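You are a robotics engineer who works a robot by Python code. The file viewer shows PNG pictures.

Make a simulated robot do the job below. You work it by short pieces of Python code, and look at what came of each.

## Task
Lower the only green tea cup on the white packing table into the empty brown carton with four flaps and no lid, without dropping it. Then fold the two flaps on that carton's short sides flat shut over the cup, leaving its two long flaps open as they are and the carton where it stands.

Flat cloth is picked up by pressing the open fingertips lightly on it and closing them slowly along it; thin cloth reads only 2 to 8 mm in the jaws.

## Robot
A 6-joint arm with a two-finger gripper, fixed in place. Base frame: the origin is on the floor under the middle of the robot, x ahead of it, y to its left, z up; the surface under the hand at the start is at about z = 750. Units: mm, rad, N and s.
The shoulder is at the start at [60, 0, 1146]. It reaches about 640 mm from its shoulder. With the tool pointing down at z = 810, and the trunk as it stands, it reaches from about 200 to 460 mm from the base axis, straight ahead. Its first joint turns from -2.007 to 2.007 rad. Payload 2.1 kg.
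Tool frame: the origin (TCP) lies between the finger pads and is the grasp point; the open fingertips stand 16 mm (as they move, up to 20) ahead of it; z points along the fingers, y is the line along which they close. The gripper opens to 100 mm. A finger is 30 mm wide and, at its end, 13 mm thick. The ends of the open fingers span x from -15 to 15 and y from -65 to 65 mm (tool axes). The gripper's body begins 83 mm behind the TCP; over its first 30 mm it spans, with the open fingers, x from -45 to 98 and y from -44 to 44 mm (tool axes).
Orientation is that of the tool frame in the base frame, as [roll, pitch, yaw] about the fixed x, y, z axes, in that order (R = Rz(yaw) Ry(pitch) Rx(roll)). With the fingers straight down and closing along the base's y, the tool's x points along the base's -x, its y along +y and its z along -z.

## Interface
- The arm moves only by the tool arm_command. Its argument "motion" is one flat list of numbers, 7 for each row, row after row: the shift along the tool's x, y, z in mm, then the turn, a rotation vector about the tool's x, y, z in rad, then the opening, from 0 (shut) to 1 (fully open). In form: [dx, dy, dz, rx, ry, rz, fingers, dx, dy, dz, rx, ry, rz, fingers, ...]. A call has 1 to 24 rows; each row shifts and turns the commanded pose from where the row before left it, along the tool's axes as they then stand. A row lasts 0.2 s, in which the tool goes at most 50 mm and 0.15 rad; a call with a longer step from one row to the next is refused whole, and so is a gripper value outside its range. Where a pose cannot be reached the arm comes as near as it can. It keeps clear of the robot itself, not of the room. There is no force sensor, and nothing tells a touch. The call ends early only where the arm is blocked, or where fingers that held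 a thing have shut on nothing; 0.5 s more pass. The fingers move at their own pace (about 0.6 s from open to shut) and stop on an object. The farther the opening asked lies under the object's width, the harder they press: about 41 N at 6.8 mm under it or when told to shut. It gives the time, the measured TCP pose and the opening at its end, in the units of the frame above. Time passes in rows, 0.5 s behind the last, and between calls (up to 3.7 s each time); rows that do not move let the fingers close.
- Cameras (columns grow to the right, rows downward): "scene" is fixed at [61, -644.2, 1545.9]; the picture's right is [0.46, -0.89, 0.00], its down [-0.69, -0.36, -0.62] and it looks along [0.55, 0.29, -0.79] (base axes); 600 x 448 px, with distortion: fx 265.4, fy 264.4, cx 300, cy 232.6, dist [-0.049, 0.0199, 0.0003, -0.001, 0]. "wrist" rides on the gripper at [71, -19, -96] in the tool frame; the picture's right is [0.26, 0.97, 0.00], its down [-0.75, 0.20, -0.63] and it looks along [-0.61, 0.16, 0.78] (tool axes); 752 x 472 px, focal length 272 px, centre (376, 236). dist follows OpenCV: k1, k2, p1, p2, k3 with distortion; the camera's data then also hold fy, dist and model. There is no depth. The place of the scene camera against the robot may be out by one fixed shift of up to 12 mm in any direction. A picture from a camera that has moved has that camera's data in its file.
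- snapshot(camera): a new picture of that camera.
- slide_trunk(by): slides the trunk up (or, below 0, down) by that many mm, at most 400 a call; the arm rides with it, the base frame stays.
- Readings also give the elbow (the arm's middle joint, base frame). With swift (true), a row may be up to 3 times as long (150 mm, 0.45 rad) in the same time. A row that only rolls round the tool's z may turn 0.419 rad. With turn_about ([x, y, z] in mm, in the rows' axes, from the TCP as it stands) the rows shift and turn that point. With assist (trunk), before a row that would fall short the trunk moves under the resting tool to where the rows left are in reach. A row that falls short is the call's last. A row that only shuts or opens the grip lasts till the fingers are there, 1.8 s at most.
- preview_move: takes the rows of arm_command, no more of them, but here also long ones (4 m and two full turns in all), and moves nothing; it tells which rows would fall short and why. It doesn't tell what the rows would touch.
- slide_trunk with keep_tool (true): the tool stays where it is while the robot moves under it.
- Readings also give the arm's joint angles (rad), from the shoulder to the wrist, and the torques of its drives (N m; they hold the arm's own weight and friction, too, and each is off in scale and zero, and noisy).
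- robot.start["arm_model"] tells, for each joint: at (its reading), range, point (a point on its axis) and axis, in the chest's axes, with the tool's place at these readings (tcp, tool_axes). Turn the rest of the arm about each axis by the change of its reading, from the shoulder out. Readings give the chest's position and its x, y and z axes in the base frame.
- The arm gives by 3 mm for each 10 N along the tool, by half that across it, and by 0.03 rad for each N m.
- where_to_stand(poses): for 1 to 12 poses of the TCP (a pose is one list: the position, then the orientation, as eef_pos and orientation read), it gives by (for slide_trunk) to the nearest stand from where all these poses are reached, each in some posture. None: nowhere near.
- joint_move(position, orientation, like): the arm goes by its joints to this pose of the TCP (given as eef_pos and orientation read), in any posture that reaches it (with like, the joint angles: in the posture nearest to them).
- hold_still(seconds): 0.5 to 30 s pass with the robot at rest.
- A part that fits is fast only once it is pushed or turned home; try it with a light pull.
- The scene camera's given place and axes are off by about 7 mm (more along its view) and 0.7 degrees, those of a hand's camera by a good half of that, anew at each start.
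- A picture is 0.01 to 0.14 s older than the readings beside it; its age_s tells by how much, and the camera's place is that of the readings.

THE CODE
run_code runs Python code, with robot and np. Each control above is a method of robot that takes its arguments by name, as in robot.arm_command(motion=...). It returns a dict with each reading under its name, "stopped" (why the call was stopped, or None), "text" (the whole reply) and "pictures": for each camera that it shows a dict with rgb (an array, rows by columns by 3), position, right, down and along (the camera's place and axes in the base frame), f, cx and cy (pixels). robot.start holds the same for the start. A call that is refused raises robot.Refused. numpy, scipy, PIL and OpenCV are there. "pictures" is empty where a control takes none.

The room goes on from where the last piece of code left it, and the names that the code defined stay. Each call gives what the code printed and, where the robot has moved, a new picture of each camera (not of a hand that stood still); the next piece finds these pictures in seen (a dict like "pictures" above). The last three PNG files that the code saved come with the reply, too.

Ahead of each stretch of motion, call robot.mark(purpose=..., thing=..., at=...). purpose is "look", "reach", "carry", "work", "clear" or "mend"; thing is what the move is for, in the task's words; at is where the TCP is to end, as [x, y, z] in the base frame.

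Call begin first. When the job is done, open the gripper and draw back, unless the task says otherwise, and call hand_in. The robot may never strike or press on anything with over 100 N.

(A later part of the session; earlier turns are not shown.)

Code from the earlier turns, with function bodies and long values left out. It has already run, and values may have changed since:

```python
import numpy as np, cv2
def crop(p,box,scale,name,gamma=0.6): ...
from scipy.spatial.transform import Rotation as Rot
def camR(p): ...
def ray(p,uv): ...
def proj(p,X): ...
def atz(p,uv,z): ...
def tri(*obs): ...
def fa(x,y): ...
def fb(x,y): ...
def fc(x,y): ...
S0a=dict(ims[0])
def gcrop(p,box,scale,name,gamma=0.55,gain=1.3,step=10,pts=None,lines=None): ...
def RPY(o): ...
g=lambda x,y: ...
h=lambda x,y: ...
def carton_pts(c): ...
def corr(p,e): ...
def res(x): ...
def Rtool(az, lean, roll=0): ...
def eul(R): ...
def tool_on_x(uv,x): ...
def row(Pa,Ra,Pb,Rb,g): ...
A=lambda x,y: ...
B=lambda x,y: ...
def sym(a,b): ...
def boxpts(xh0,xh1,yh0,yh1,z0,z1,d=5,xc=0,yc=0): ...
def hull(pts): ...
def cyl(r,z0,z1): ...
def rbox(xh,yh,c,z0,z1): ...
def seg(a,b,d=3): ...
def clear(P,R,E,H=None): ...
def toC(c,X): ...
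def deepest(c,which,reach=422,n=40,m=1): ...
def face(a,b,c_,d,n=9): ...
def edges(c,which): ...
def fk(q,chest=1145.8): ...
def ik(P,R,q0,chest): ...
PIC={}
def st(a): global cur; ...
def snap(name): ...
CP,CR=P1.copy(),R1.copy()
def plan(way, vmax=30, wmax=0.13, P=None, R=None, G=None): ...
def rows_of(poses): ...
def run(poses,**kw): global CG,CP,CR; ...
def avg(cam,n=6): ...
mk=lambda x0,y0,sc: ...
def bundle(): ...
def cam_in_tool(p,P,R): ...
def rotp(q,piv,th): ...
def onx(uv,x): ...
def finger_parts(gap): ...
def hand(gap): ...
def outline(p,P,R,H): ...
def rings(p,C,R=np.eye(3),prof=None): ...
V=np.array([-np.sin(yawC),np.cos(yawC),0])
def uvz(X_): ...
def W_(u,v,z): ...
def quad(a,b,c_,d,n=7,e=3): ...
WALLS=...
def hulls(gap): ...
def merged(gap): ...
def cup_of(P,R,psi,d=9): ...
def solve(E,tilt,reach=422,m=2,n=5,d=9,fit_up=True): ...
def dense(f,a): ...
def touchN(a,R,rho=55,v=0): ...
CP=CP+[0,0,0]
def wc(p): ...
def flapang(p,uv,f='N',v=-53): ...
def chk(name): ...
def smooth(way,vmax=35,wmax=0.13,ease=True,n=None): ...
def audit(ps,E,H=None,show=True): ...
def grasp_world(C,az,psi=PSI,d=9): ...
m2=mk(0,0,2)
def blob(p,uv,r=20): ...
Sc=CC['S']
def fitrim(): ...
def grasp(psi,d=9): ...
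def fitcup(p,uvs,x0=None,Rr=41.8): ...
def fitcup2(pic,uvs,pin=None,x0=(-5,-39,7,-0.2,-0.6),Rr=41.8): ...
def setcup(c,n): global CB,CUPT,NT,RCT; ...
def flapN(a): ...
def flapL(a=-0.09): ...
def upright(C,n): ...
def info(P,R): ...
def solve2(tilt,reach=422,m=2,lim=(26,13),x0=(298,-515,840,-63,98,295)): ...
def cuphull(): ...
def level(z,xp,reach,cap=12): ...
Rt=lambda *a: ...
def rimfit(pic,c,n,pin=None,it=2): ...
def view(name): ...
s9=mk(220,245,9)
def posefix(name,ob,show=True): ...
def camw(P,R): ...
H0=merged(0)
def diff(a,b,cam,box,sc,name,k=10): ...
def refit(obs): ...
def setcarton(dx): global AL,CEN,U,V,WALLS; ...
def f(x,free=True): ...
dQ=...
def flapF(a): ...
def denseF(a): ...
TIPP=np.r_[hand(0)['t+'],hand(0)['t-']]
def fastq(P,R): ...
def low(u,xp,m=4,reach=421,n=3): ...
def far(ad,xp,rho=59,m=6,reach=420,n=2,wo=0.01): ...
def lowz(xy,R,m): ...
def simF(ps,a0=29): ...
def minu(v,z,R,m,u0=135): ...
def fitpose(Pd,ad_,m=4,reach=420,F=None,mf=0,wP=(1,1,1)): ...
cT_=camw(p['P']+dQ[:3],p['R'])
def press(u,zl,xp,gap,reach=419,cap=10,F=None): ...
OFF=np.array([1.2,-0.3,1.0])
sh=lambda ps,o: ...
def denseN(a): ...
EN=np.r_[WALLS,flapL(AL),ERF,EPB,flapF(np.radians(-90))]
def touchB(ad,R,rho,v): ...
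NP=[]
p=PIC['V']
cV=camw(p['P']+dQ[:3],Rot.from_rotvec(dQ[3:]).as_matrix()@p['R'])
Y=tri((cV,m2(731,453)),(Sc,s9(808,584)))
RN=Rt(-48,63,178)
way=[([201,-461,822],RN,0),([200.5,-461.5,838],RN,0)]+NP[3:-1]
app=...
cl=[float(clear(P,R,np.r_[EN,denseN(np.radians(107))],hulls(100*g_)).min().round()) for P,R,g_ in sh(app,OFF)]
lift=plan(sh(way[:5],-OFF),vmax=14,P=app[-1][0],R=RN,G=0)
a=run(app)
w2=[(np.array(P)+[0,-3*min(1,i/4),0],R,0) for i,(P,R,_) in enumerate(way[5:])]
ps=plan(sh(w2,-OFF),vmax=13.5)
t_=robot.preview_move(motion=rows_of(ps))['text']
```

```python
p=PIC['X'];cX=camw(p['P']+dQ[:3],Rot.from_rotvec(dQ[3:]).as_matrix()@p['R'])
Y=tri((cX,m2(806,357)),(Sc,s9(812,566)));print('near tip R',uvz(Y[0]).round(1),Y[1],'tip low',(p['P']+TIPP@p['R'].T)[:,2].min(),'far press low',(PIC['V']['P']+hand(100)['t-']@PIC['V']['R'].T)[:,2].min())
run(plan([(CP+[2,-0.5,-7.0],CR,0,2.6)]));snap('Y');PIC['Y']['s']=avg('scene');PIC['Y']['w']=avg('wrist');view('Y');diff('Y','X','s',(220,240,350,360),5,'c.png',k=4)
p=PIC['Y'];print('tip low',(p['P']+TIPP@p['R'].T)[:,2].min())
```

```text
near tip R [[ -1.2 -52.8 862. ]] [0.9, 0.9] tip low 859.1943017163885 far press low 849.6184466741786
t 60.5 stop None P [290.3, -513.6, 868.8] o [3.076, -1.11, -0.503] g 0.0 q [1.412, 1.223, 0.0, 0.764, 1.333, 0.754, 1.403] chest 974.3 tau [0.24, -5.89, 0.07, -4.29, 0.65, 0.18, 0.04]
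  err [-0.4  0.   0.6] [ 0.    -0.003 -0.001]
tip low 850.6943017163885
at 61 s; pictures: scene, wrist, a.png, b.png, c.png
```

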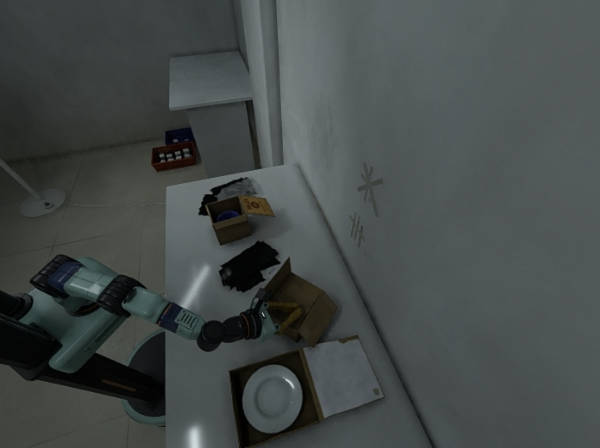

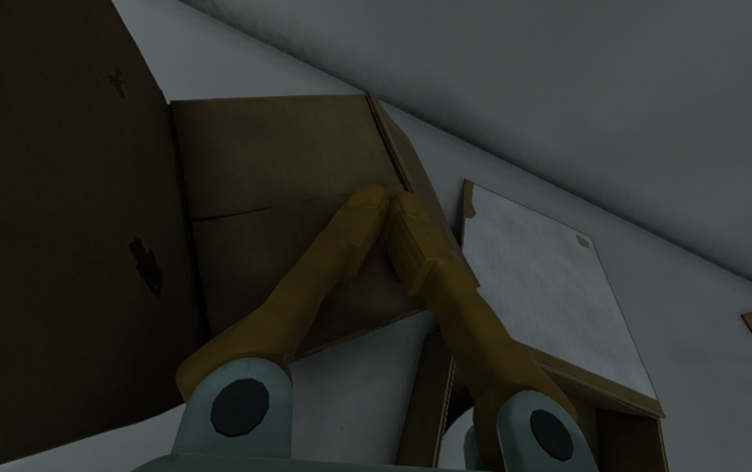

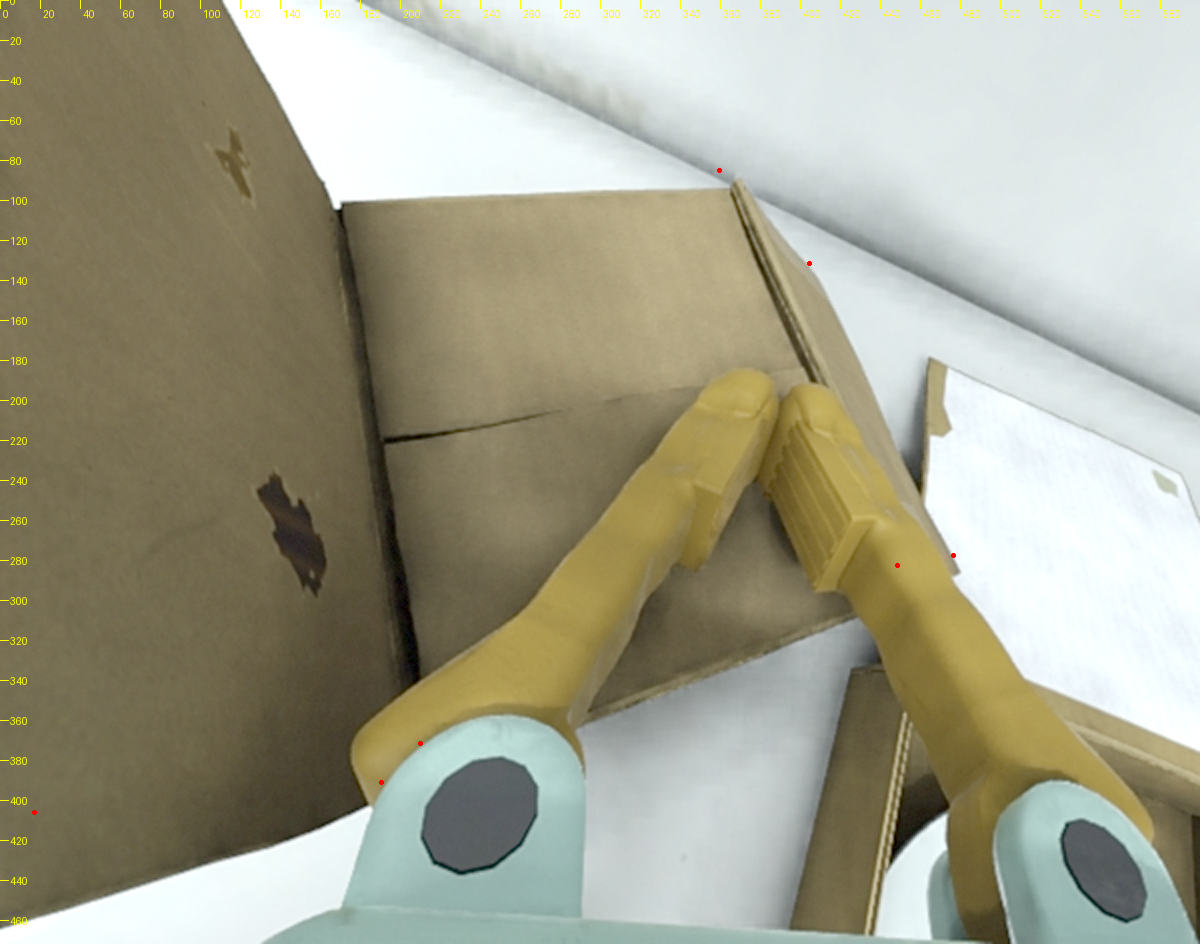

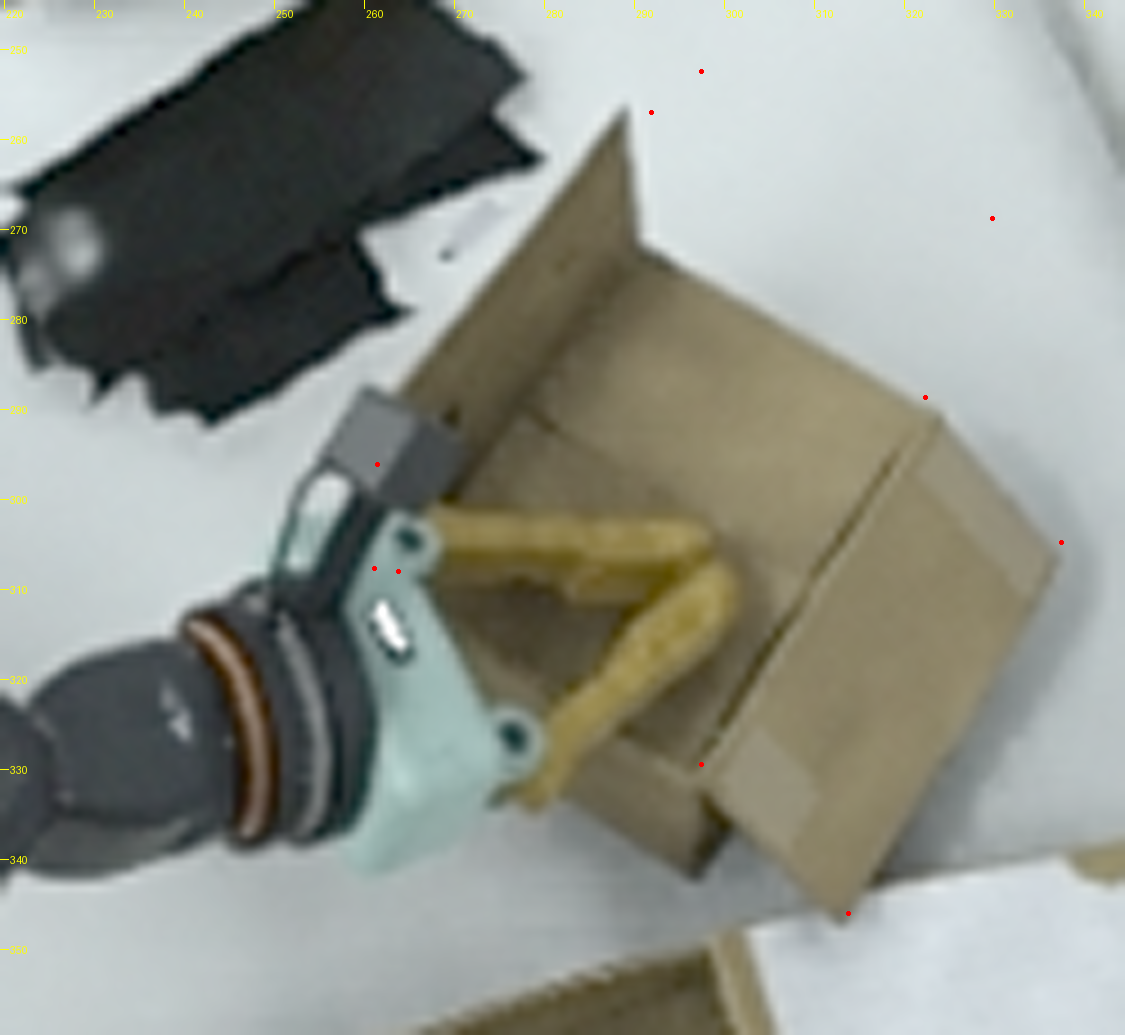

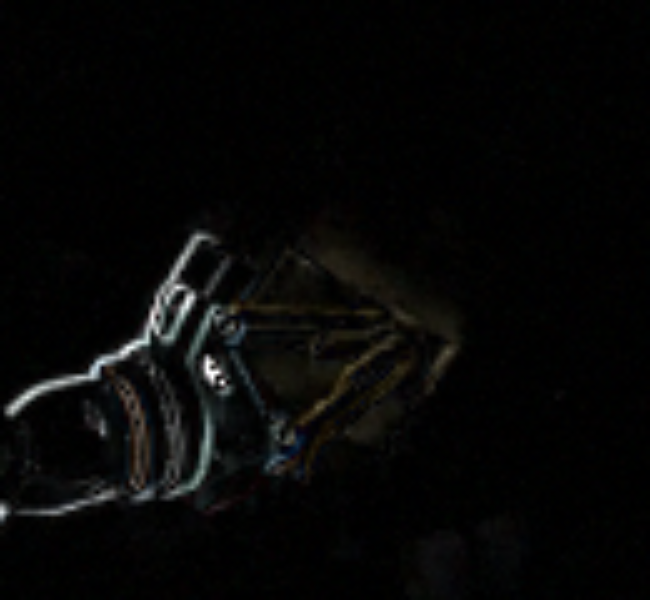

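```python
def denseL(a): return np.array([W_(u,55.5+r*np.sin(a),854+r*np.cos(a)) for r in np.linspace(30,78,17) for u in np.linspace(-69,0,24)])
RM=Rt(-52,54,178)
def touchL(a,u=-52,z=918):
    v=95
    while clear(W_(u,v,z),RM,denseL(a),H0).min()>1.2: v-=0.25
    return W_(u,v,z)
Pa,Pb=touchL(AL),touchL(-0.09);print(Pa,Pb)
OFF=np.array([0.5,-0.3,1.0])
app=smooth(sh([([262,-505,905],Rt(-35,62,178),0),([226,-462,922],Rt(-43,58,178),0),([236,-415,921],Rt(-50,55,178),0),(Pa+8*V,RM,0)],-OFF),vmax=24,wmax=0.11)
audit(sh(app,OFF),np.r_[EN,flapN(np.radians(-90))],H0)
push=plan(sh([(Pb+0.7*V,RM,0)],-OFF),vmax=4,P=app[-1][0],R=RM,G=0)
print(robot.preview_move(motion=rows_of(app+push))['text'])
```

```text
[ 280.812 -409.128  918.   ] [ 280.177 -416.852  918.   ]
[ 286. -513.  877.] step 9 0.01 g 0.0 q [1.42 1.18 0.81 1.32 0.75 1.41] 0.0 clr 7.7 t
[ 276. -511.  890.] step 17 0.01 g 0.0 q [1.44 1.11 0.88 1.31 0.76 1.42] 0.0 clr 12.4 h
[ 262. -505.  905.] step 21 0.02 g 0.0 q [1.46 1.   1.   1.31 0.76 1.4 ] 0.0 clr 23.7 h
[ 246. -494.  915.] step 22 0.04 g 0.0 q [1.48 0.88 1.19 1.34 0.73 1.35] 0.0 clr 27.6 p
[ 232. -477.  920.] step 22 0.06 g 0.0 q [1.49 0.74 1.4  1.4  0.67 1.28] 0.0 clr 30.0 m
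[ 225. -456.  922.] step 22 0.07 g 0.0 q [1.48 0.6  1.61 1.49 0.58 1.21] 0.0 clr 26.1 m
[ 226. -433.  922.] step 23 0.07 g 0.0 q [1.43 0.49 1.79 1.62 0.49 1.12] 0.0 clr 13.9 t
[ 236. -415.  921.] step 21 0.05 g 0.0 q [1.36 0.41 1.91 1.76 0.4  1.04] 0.0 clr 8.9 t
[ 254. -405.  920.] step 20 0.02 g 0.0 q [1.27 0.39 1.94 1.89 0.32 0.97] 0.0 clr 5.1 t
[ 272. -402.  919.] step 18 0.01 g 0.0 q [1.2  0.4  1.92 1.98 0.26 0.94] 0.0 clr 7.6 t
[ 281. -401.  918.] step 9 0.01 g 0.0 q [1.17 0.41 1.9  2.02 0.23 0.92] 0.0 clr 9.2 t
every row is in reach
at 61 s; pictures: scene, wrist
```

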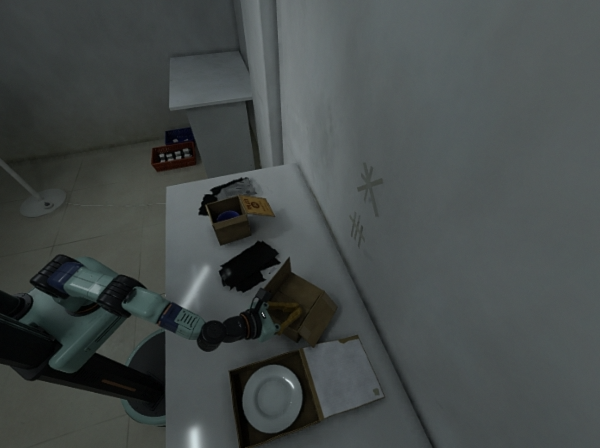

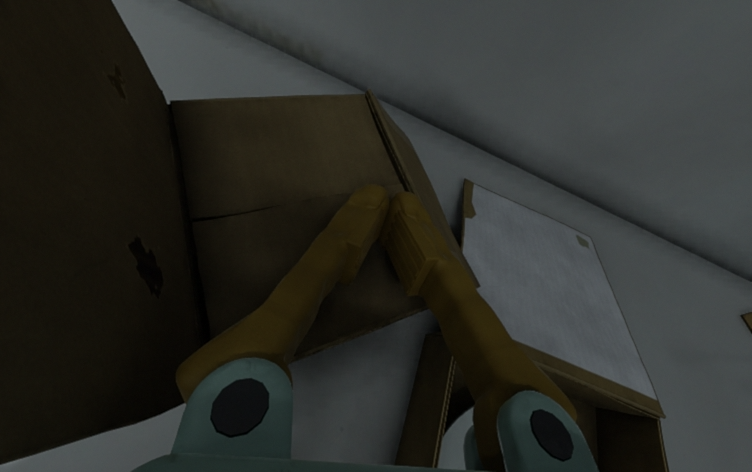

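```python
RM=Rt(-42,52,178);Pa,Pb=touchL(AL),touchL(-0.09)
app=smooth(sh([([262,-505,905],Rt(-34,62,178),0),([224,-460,922],Rt(-38,57,178),0),([233,-409,921],Rt(-41,53,178),0),(Pa+10*V,RM,0)],-OFF),vmax=25,wmax=0.11)
cl=[float(clear(P,R,np.r_[EN,flapN(np.radians(-90))],H0).min().round()) for P,R,_ in sh(app,OFF)];print(cl);assert min(cl)>=6
push=plan(sh([(Pb+0.3*V,RM,0)],-OFF),vmax=5,P=app[-1][0],R=RM,G=0)
assert robot.preview_move(motion=rows_of(app+push))['text'].startswith('every')
robot.mark(purpose='mend',thing="the carton's upright long flap",at=Pb.round().tolist())
run(app+push);snap('Z');PIC['Z']['s']=avg('scene');PIC['Z']['w']=avg('wrist');view('Z');diff('Z','W','s',(220,240,350,360),5,'c.png',k=4)
```

```text
[8.0, 13.0, 24.0, 30.0, 31.0, 25.0, 15.0, 15.0, 9.0, 10.0, 10.0]
t 63.9 stop None P [279.3, -417.9, 918.1] o [3.093, -0.911, -0.671] g 0.0 q [1.281, 0.522, 0.0, 1.689, 1.363, 0.438, 1.403] chest 974.3 tau [0.25, -4.29, 0.09, -4.31, 0.42, 0.11, 0.01]
  err [-0.3 -0.9  1.1] [-0.005 -0.002  0.002]
at 64 s; pictures: scene, wrist, a.png, b.png, c.png
```

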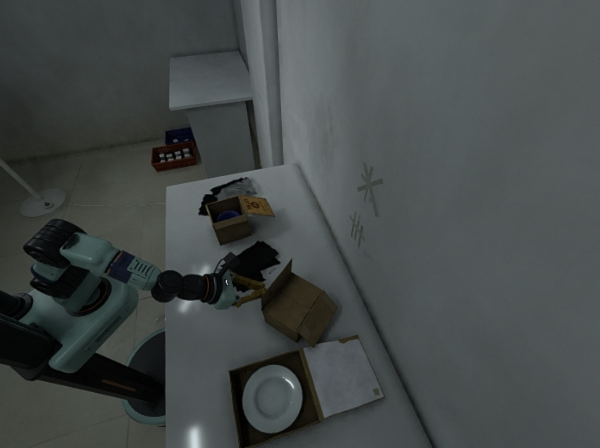

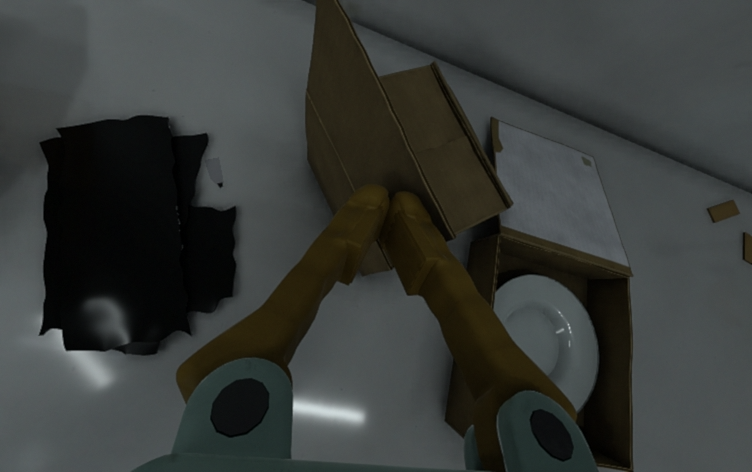

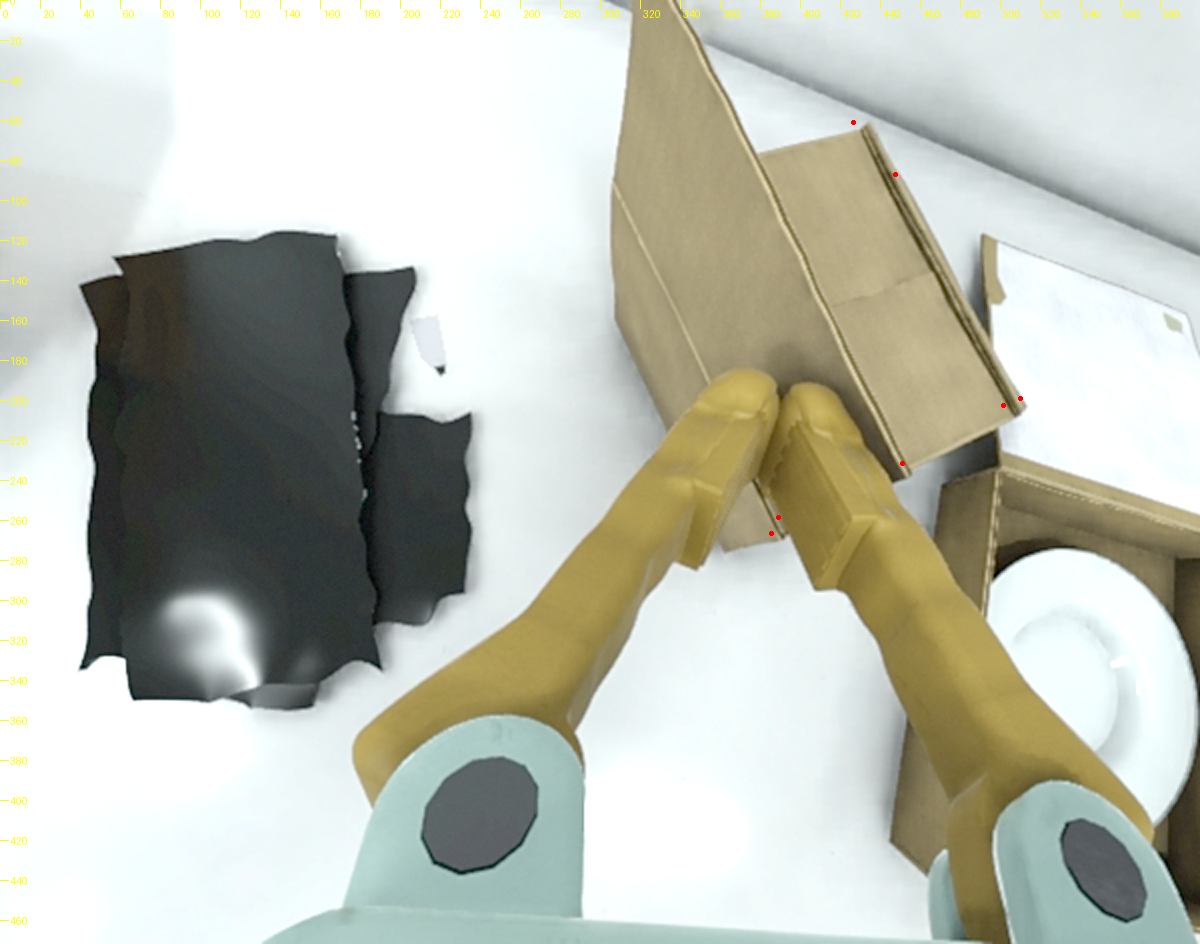

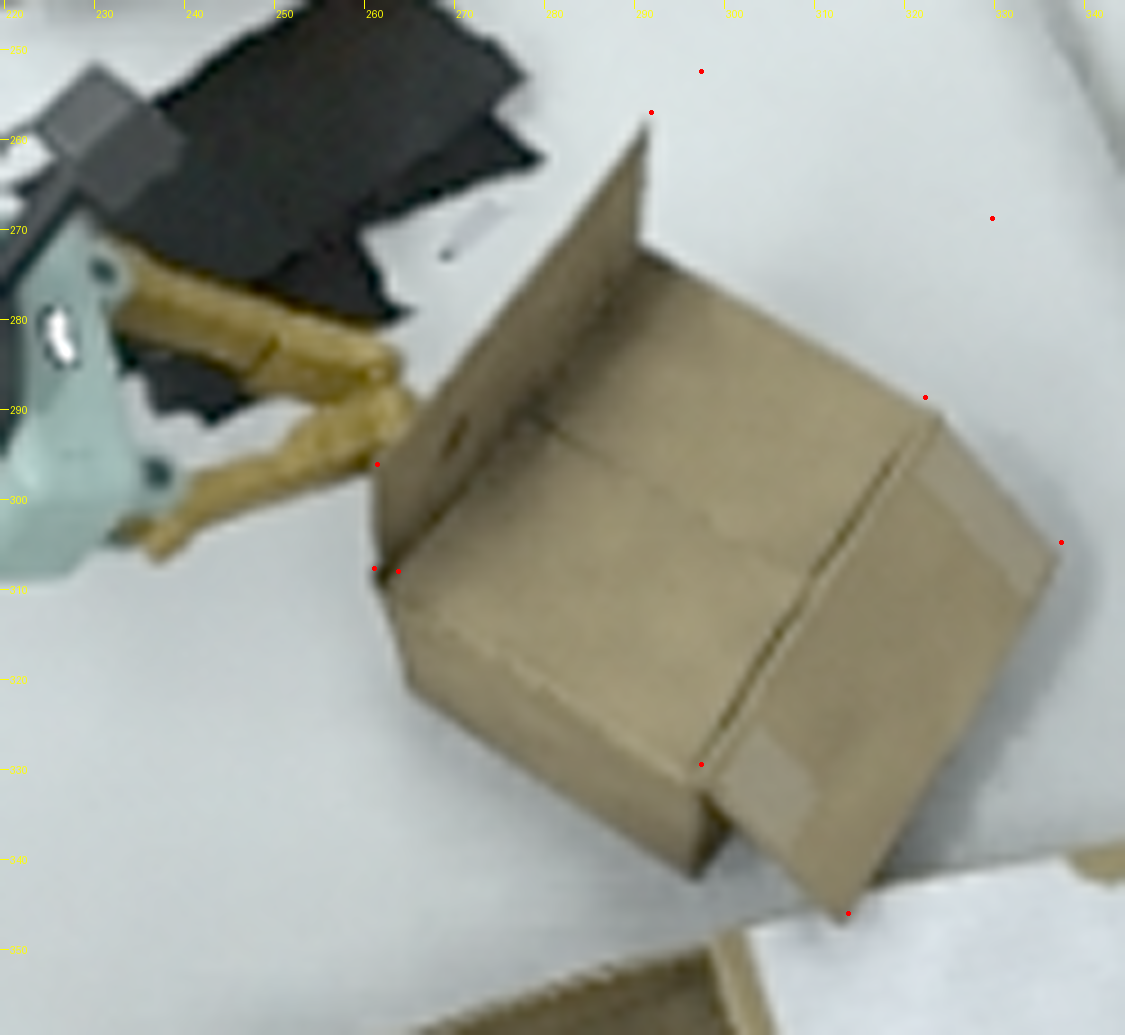

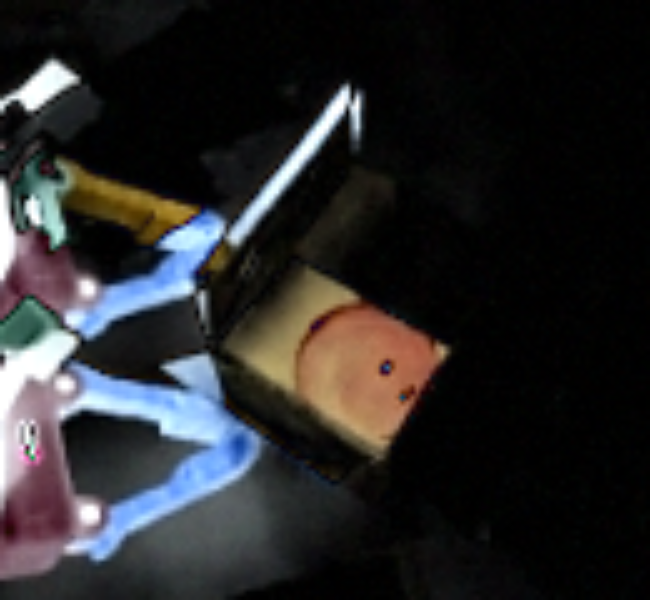

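```python
ps=smooth([([275,-398,945],Rt(-40,52,178),0.0),([268,-378,1000],Rt(-37,51,178),0.6),([262,-368,1045],Rt(-35,50,178),1.0)],vmax=30)
audit(ps,np.r_[WALLS,flapL(-0.09)]);t_=robot.preview_move(motion=rows_of(ps))['text'];print(t_);assert t_.startswith('every')
robot.mark(purpose='clear',thing='brown carton',at=[262,-368,1045])
run(ps);snap('END');PIC['END']['s']=avg('scene');PIC['END']['w']=avg('wrist');view('END')
PIC['0']={'s':S0a};diff('END','0','s',(150,150,420,448),3,'c.png',k=4)
```

```text
[ 278. -411.  925.] step 10 0.01 g 0.0 q [1.28 0.48 1.71 1.31 0.45 1.45] 0.0 clr 8.1 t+
[ 275. -400.  942.] step 21 0.02 g 0.0 q [1.29 0.41 1.74 1.23 0.48 1.53] 0.0 clr 21.3 t+
[ 272. -389.  965.] step 26 0.03 g 0.23 q [1.3  0.33 1.74 1.09 0.55 1.67] 0.0 clr 31.8 t+
[ 269. -381.  990.] step 26 0.02 g 0.49 q [1.31 0.27 1.69 0.95 0.63 1.81] 0.0 clr 42.0 t+
[ 266. -374. 1015.] step 26 0.02 g 0.73 q [1.32 0.23 1.61 0.83 0.73 1.94] 0.0 clr 63.6 t+
[ 263. -370. 1035.] step 21 0.02 g 0.91 q [1.34 0.22 1.53 0.76 0.82 2.02] 0.0 clr 83.1 p+
[ 262. -368. 1045.] step 10 0.01 g 1.0 q [1.34 0.21 1.49 0.73 0.87 2.06] 0.0 clr 85.2 p+
every row is in reach
t 65.7 stop None P [260.6, -369.2, 1045.6] o [3.107, -0.873, -0.562] g 99.7 q [1.346, 0.211, 0.0, 1.491, 0.74, 0.867, 2.051] chest 974.3 tau [0.65, -3.99, 0.2, -4.12, 0.64, -0.46, 0.03]
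  err [-1.4 -1.2  0.6] [ 0.003 -0.003 -0.   ]
at 66 s; pictures: scene, wrist, a.png, b.png, c.png
```

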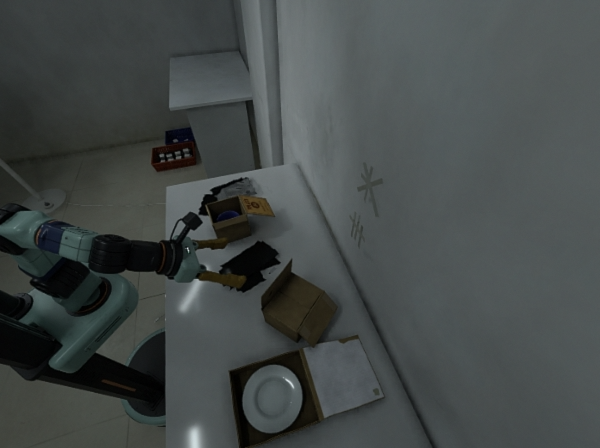

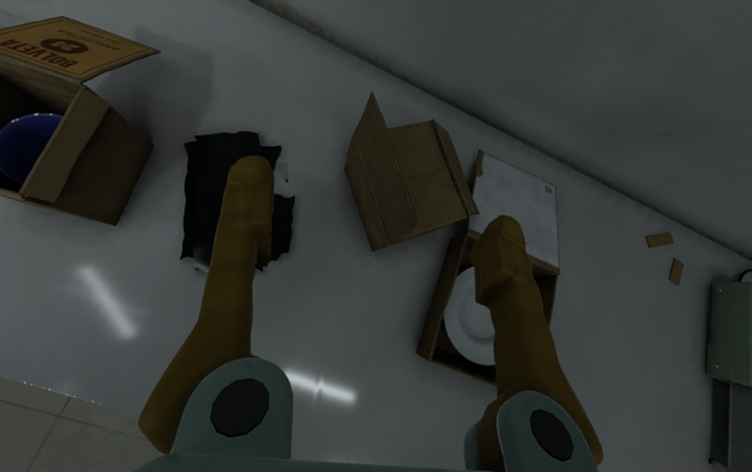

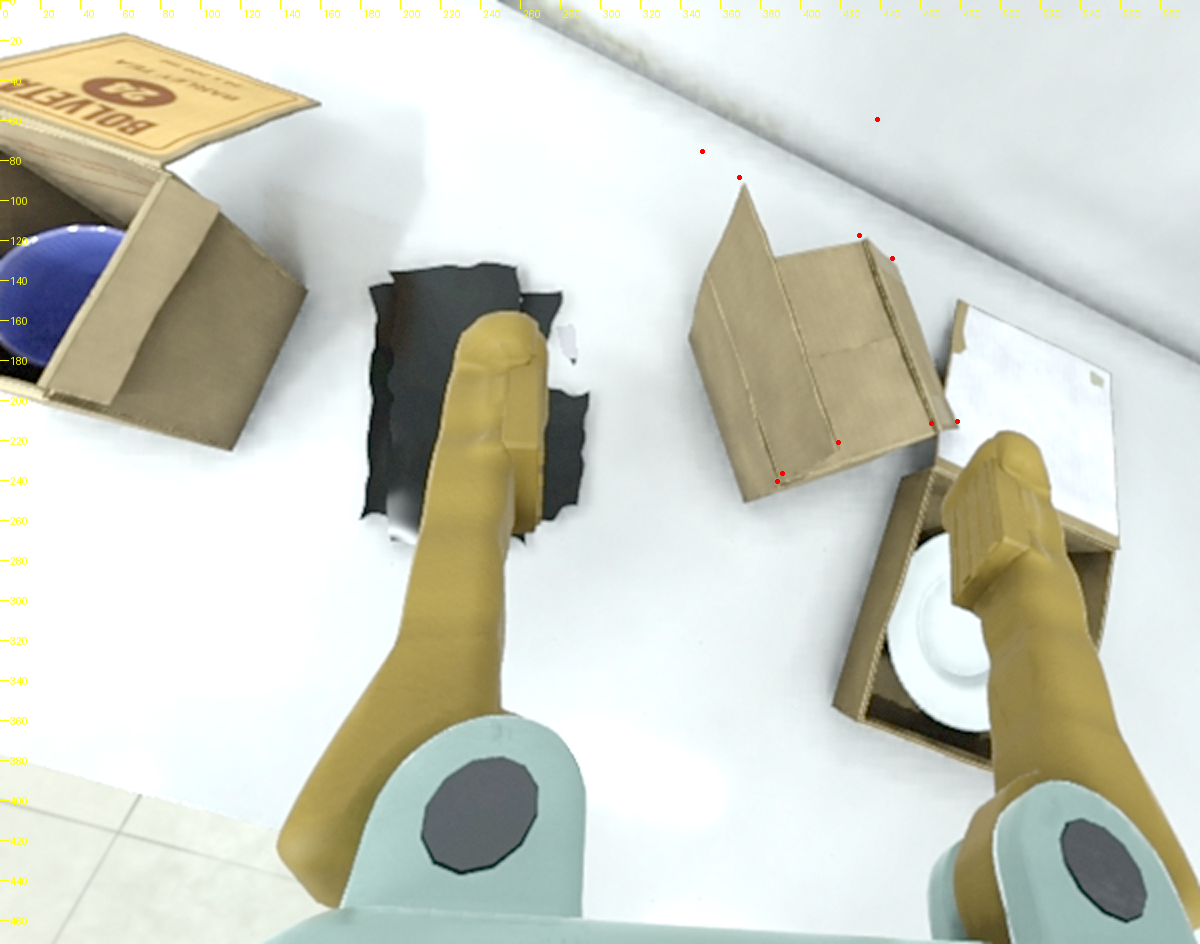

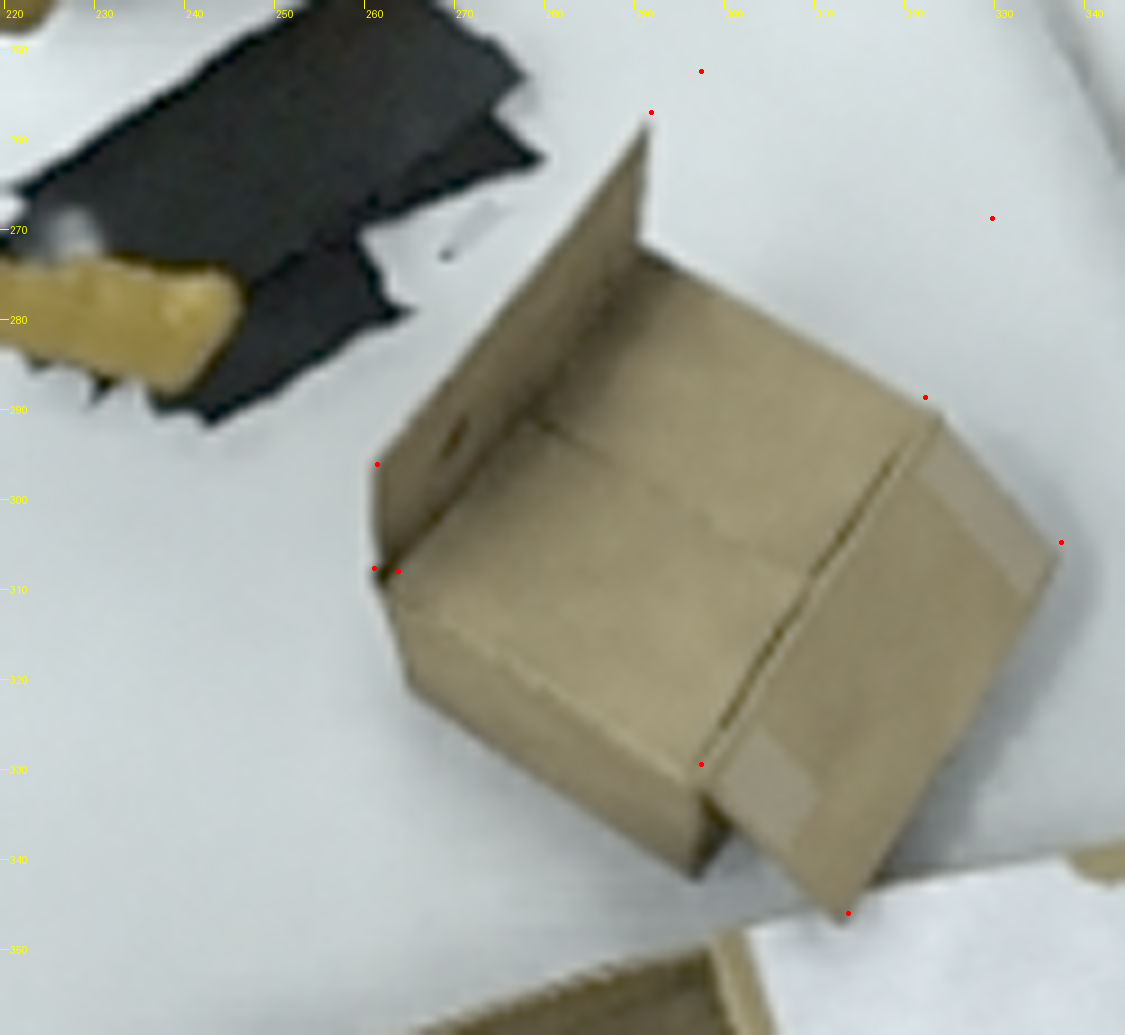

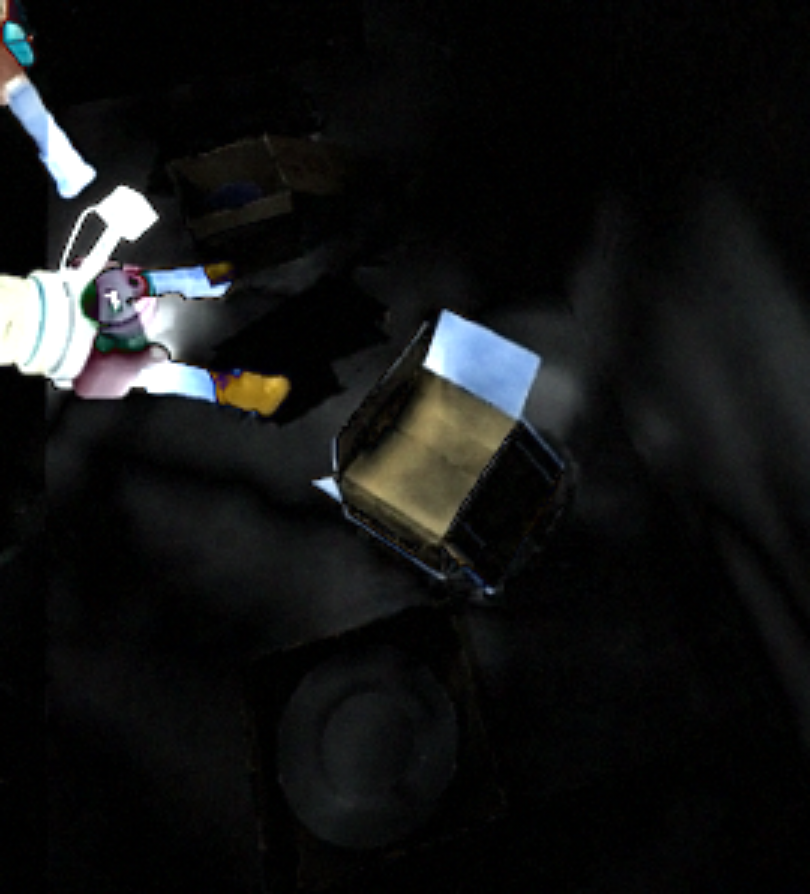

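```python
cE=wc(PIC['END']['w']);cZ=wc(PIC['Z']['w']);p=PIC['Y'];cY=camw(p['P']+dQ[:3],Rot.from_rotvec(dQ[3:]).as_matrix()@p['R'])
dx=refit([(Sc,k,s9(*v),0.4) for k,v in {'lFR':(1062,559),'lNR':(840,928),'tNR':(695,781),'lNL':(369,470),'lFL':(651,120),'bNR':(697,884)}.items()]+[(cE,k,m2(*v),1) for k,v in {'lFL':(744,183),'lNL':(838,449),'bNL':(746,503)}.items()])
Y=tri((cY,m2(799,368)),(cZ,m2(931,274)),(cE,m2(896,340)),(Sc,s9(808,580)));print('seam',uvz(Y[0]).round(1),Y[1])
Y=tri((cY,m2(729,189)),(cZ,m2(862,130)),(cE,m2(862,241)),(Sc,s9(922,407)));print('far hinge',uvz(Y[0]).round(1),Y[1])
```

```text
shift [-3.7 -1.3] yaw, long flap change [-0.9  1. ] [-0.1  0.3  0.3  0.4 -0.2 -0.6  0.   0.1 -0.4  0.2 -0.4  0.  -0.2 -0.4  0.3 -0.   0.2 -0.8]
seam [[ -2.6 -51.6 851.5]] [1.0, 0.6, 1.9, 1.8]
far hinge [[ 65.9 -53.3 853.2]] [1.2, 1.2, 0.6, 0.8]
at 66 s; pictures: none, as the robot has not moved
```

Request:
hand_in()

```text
Handed in.
```

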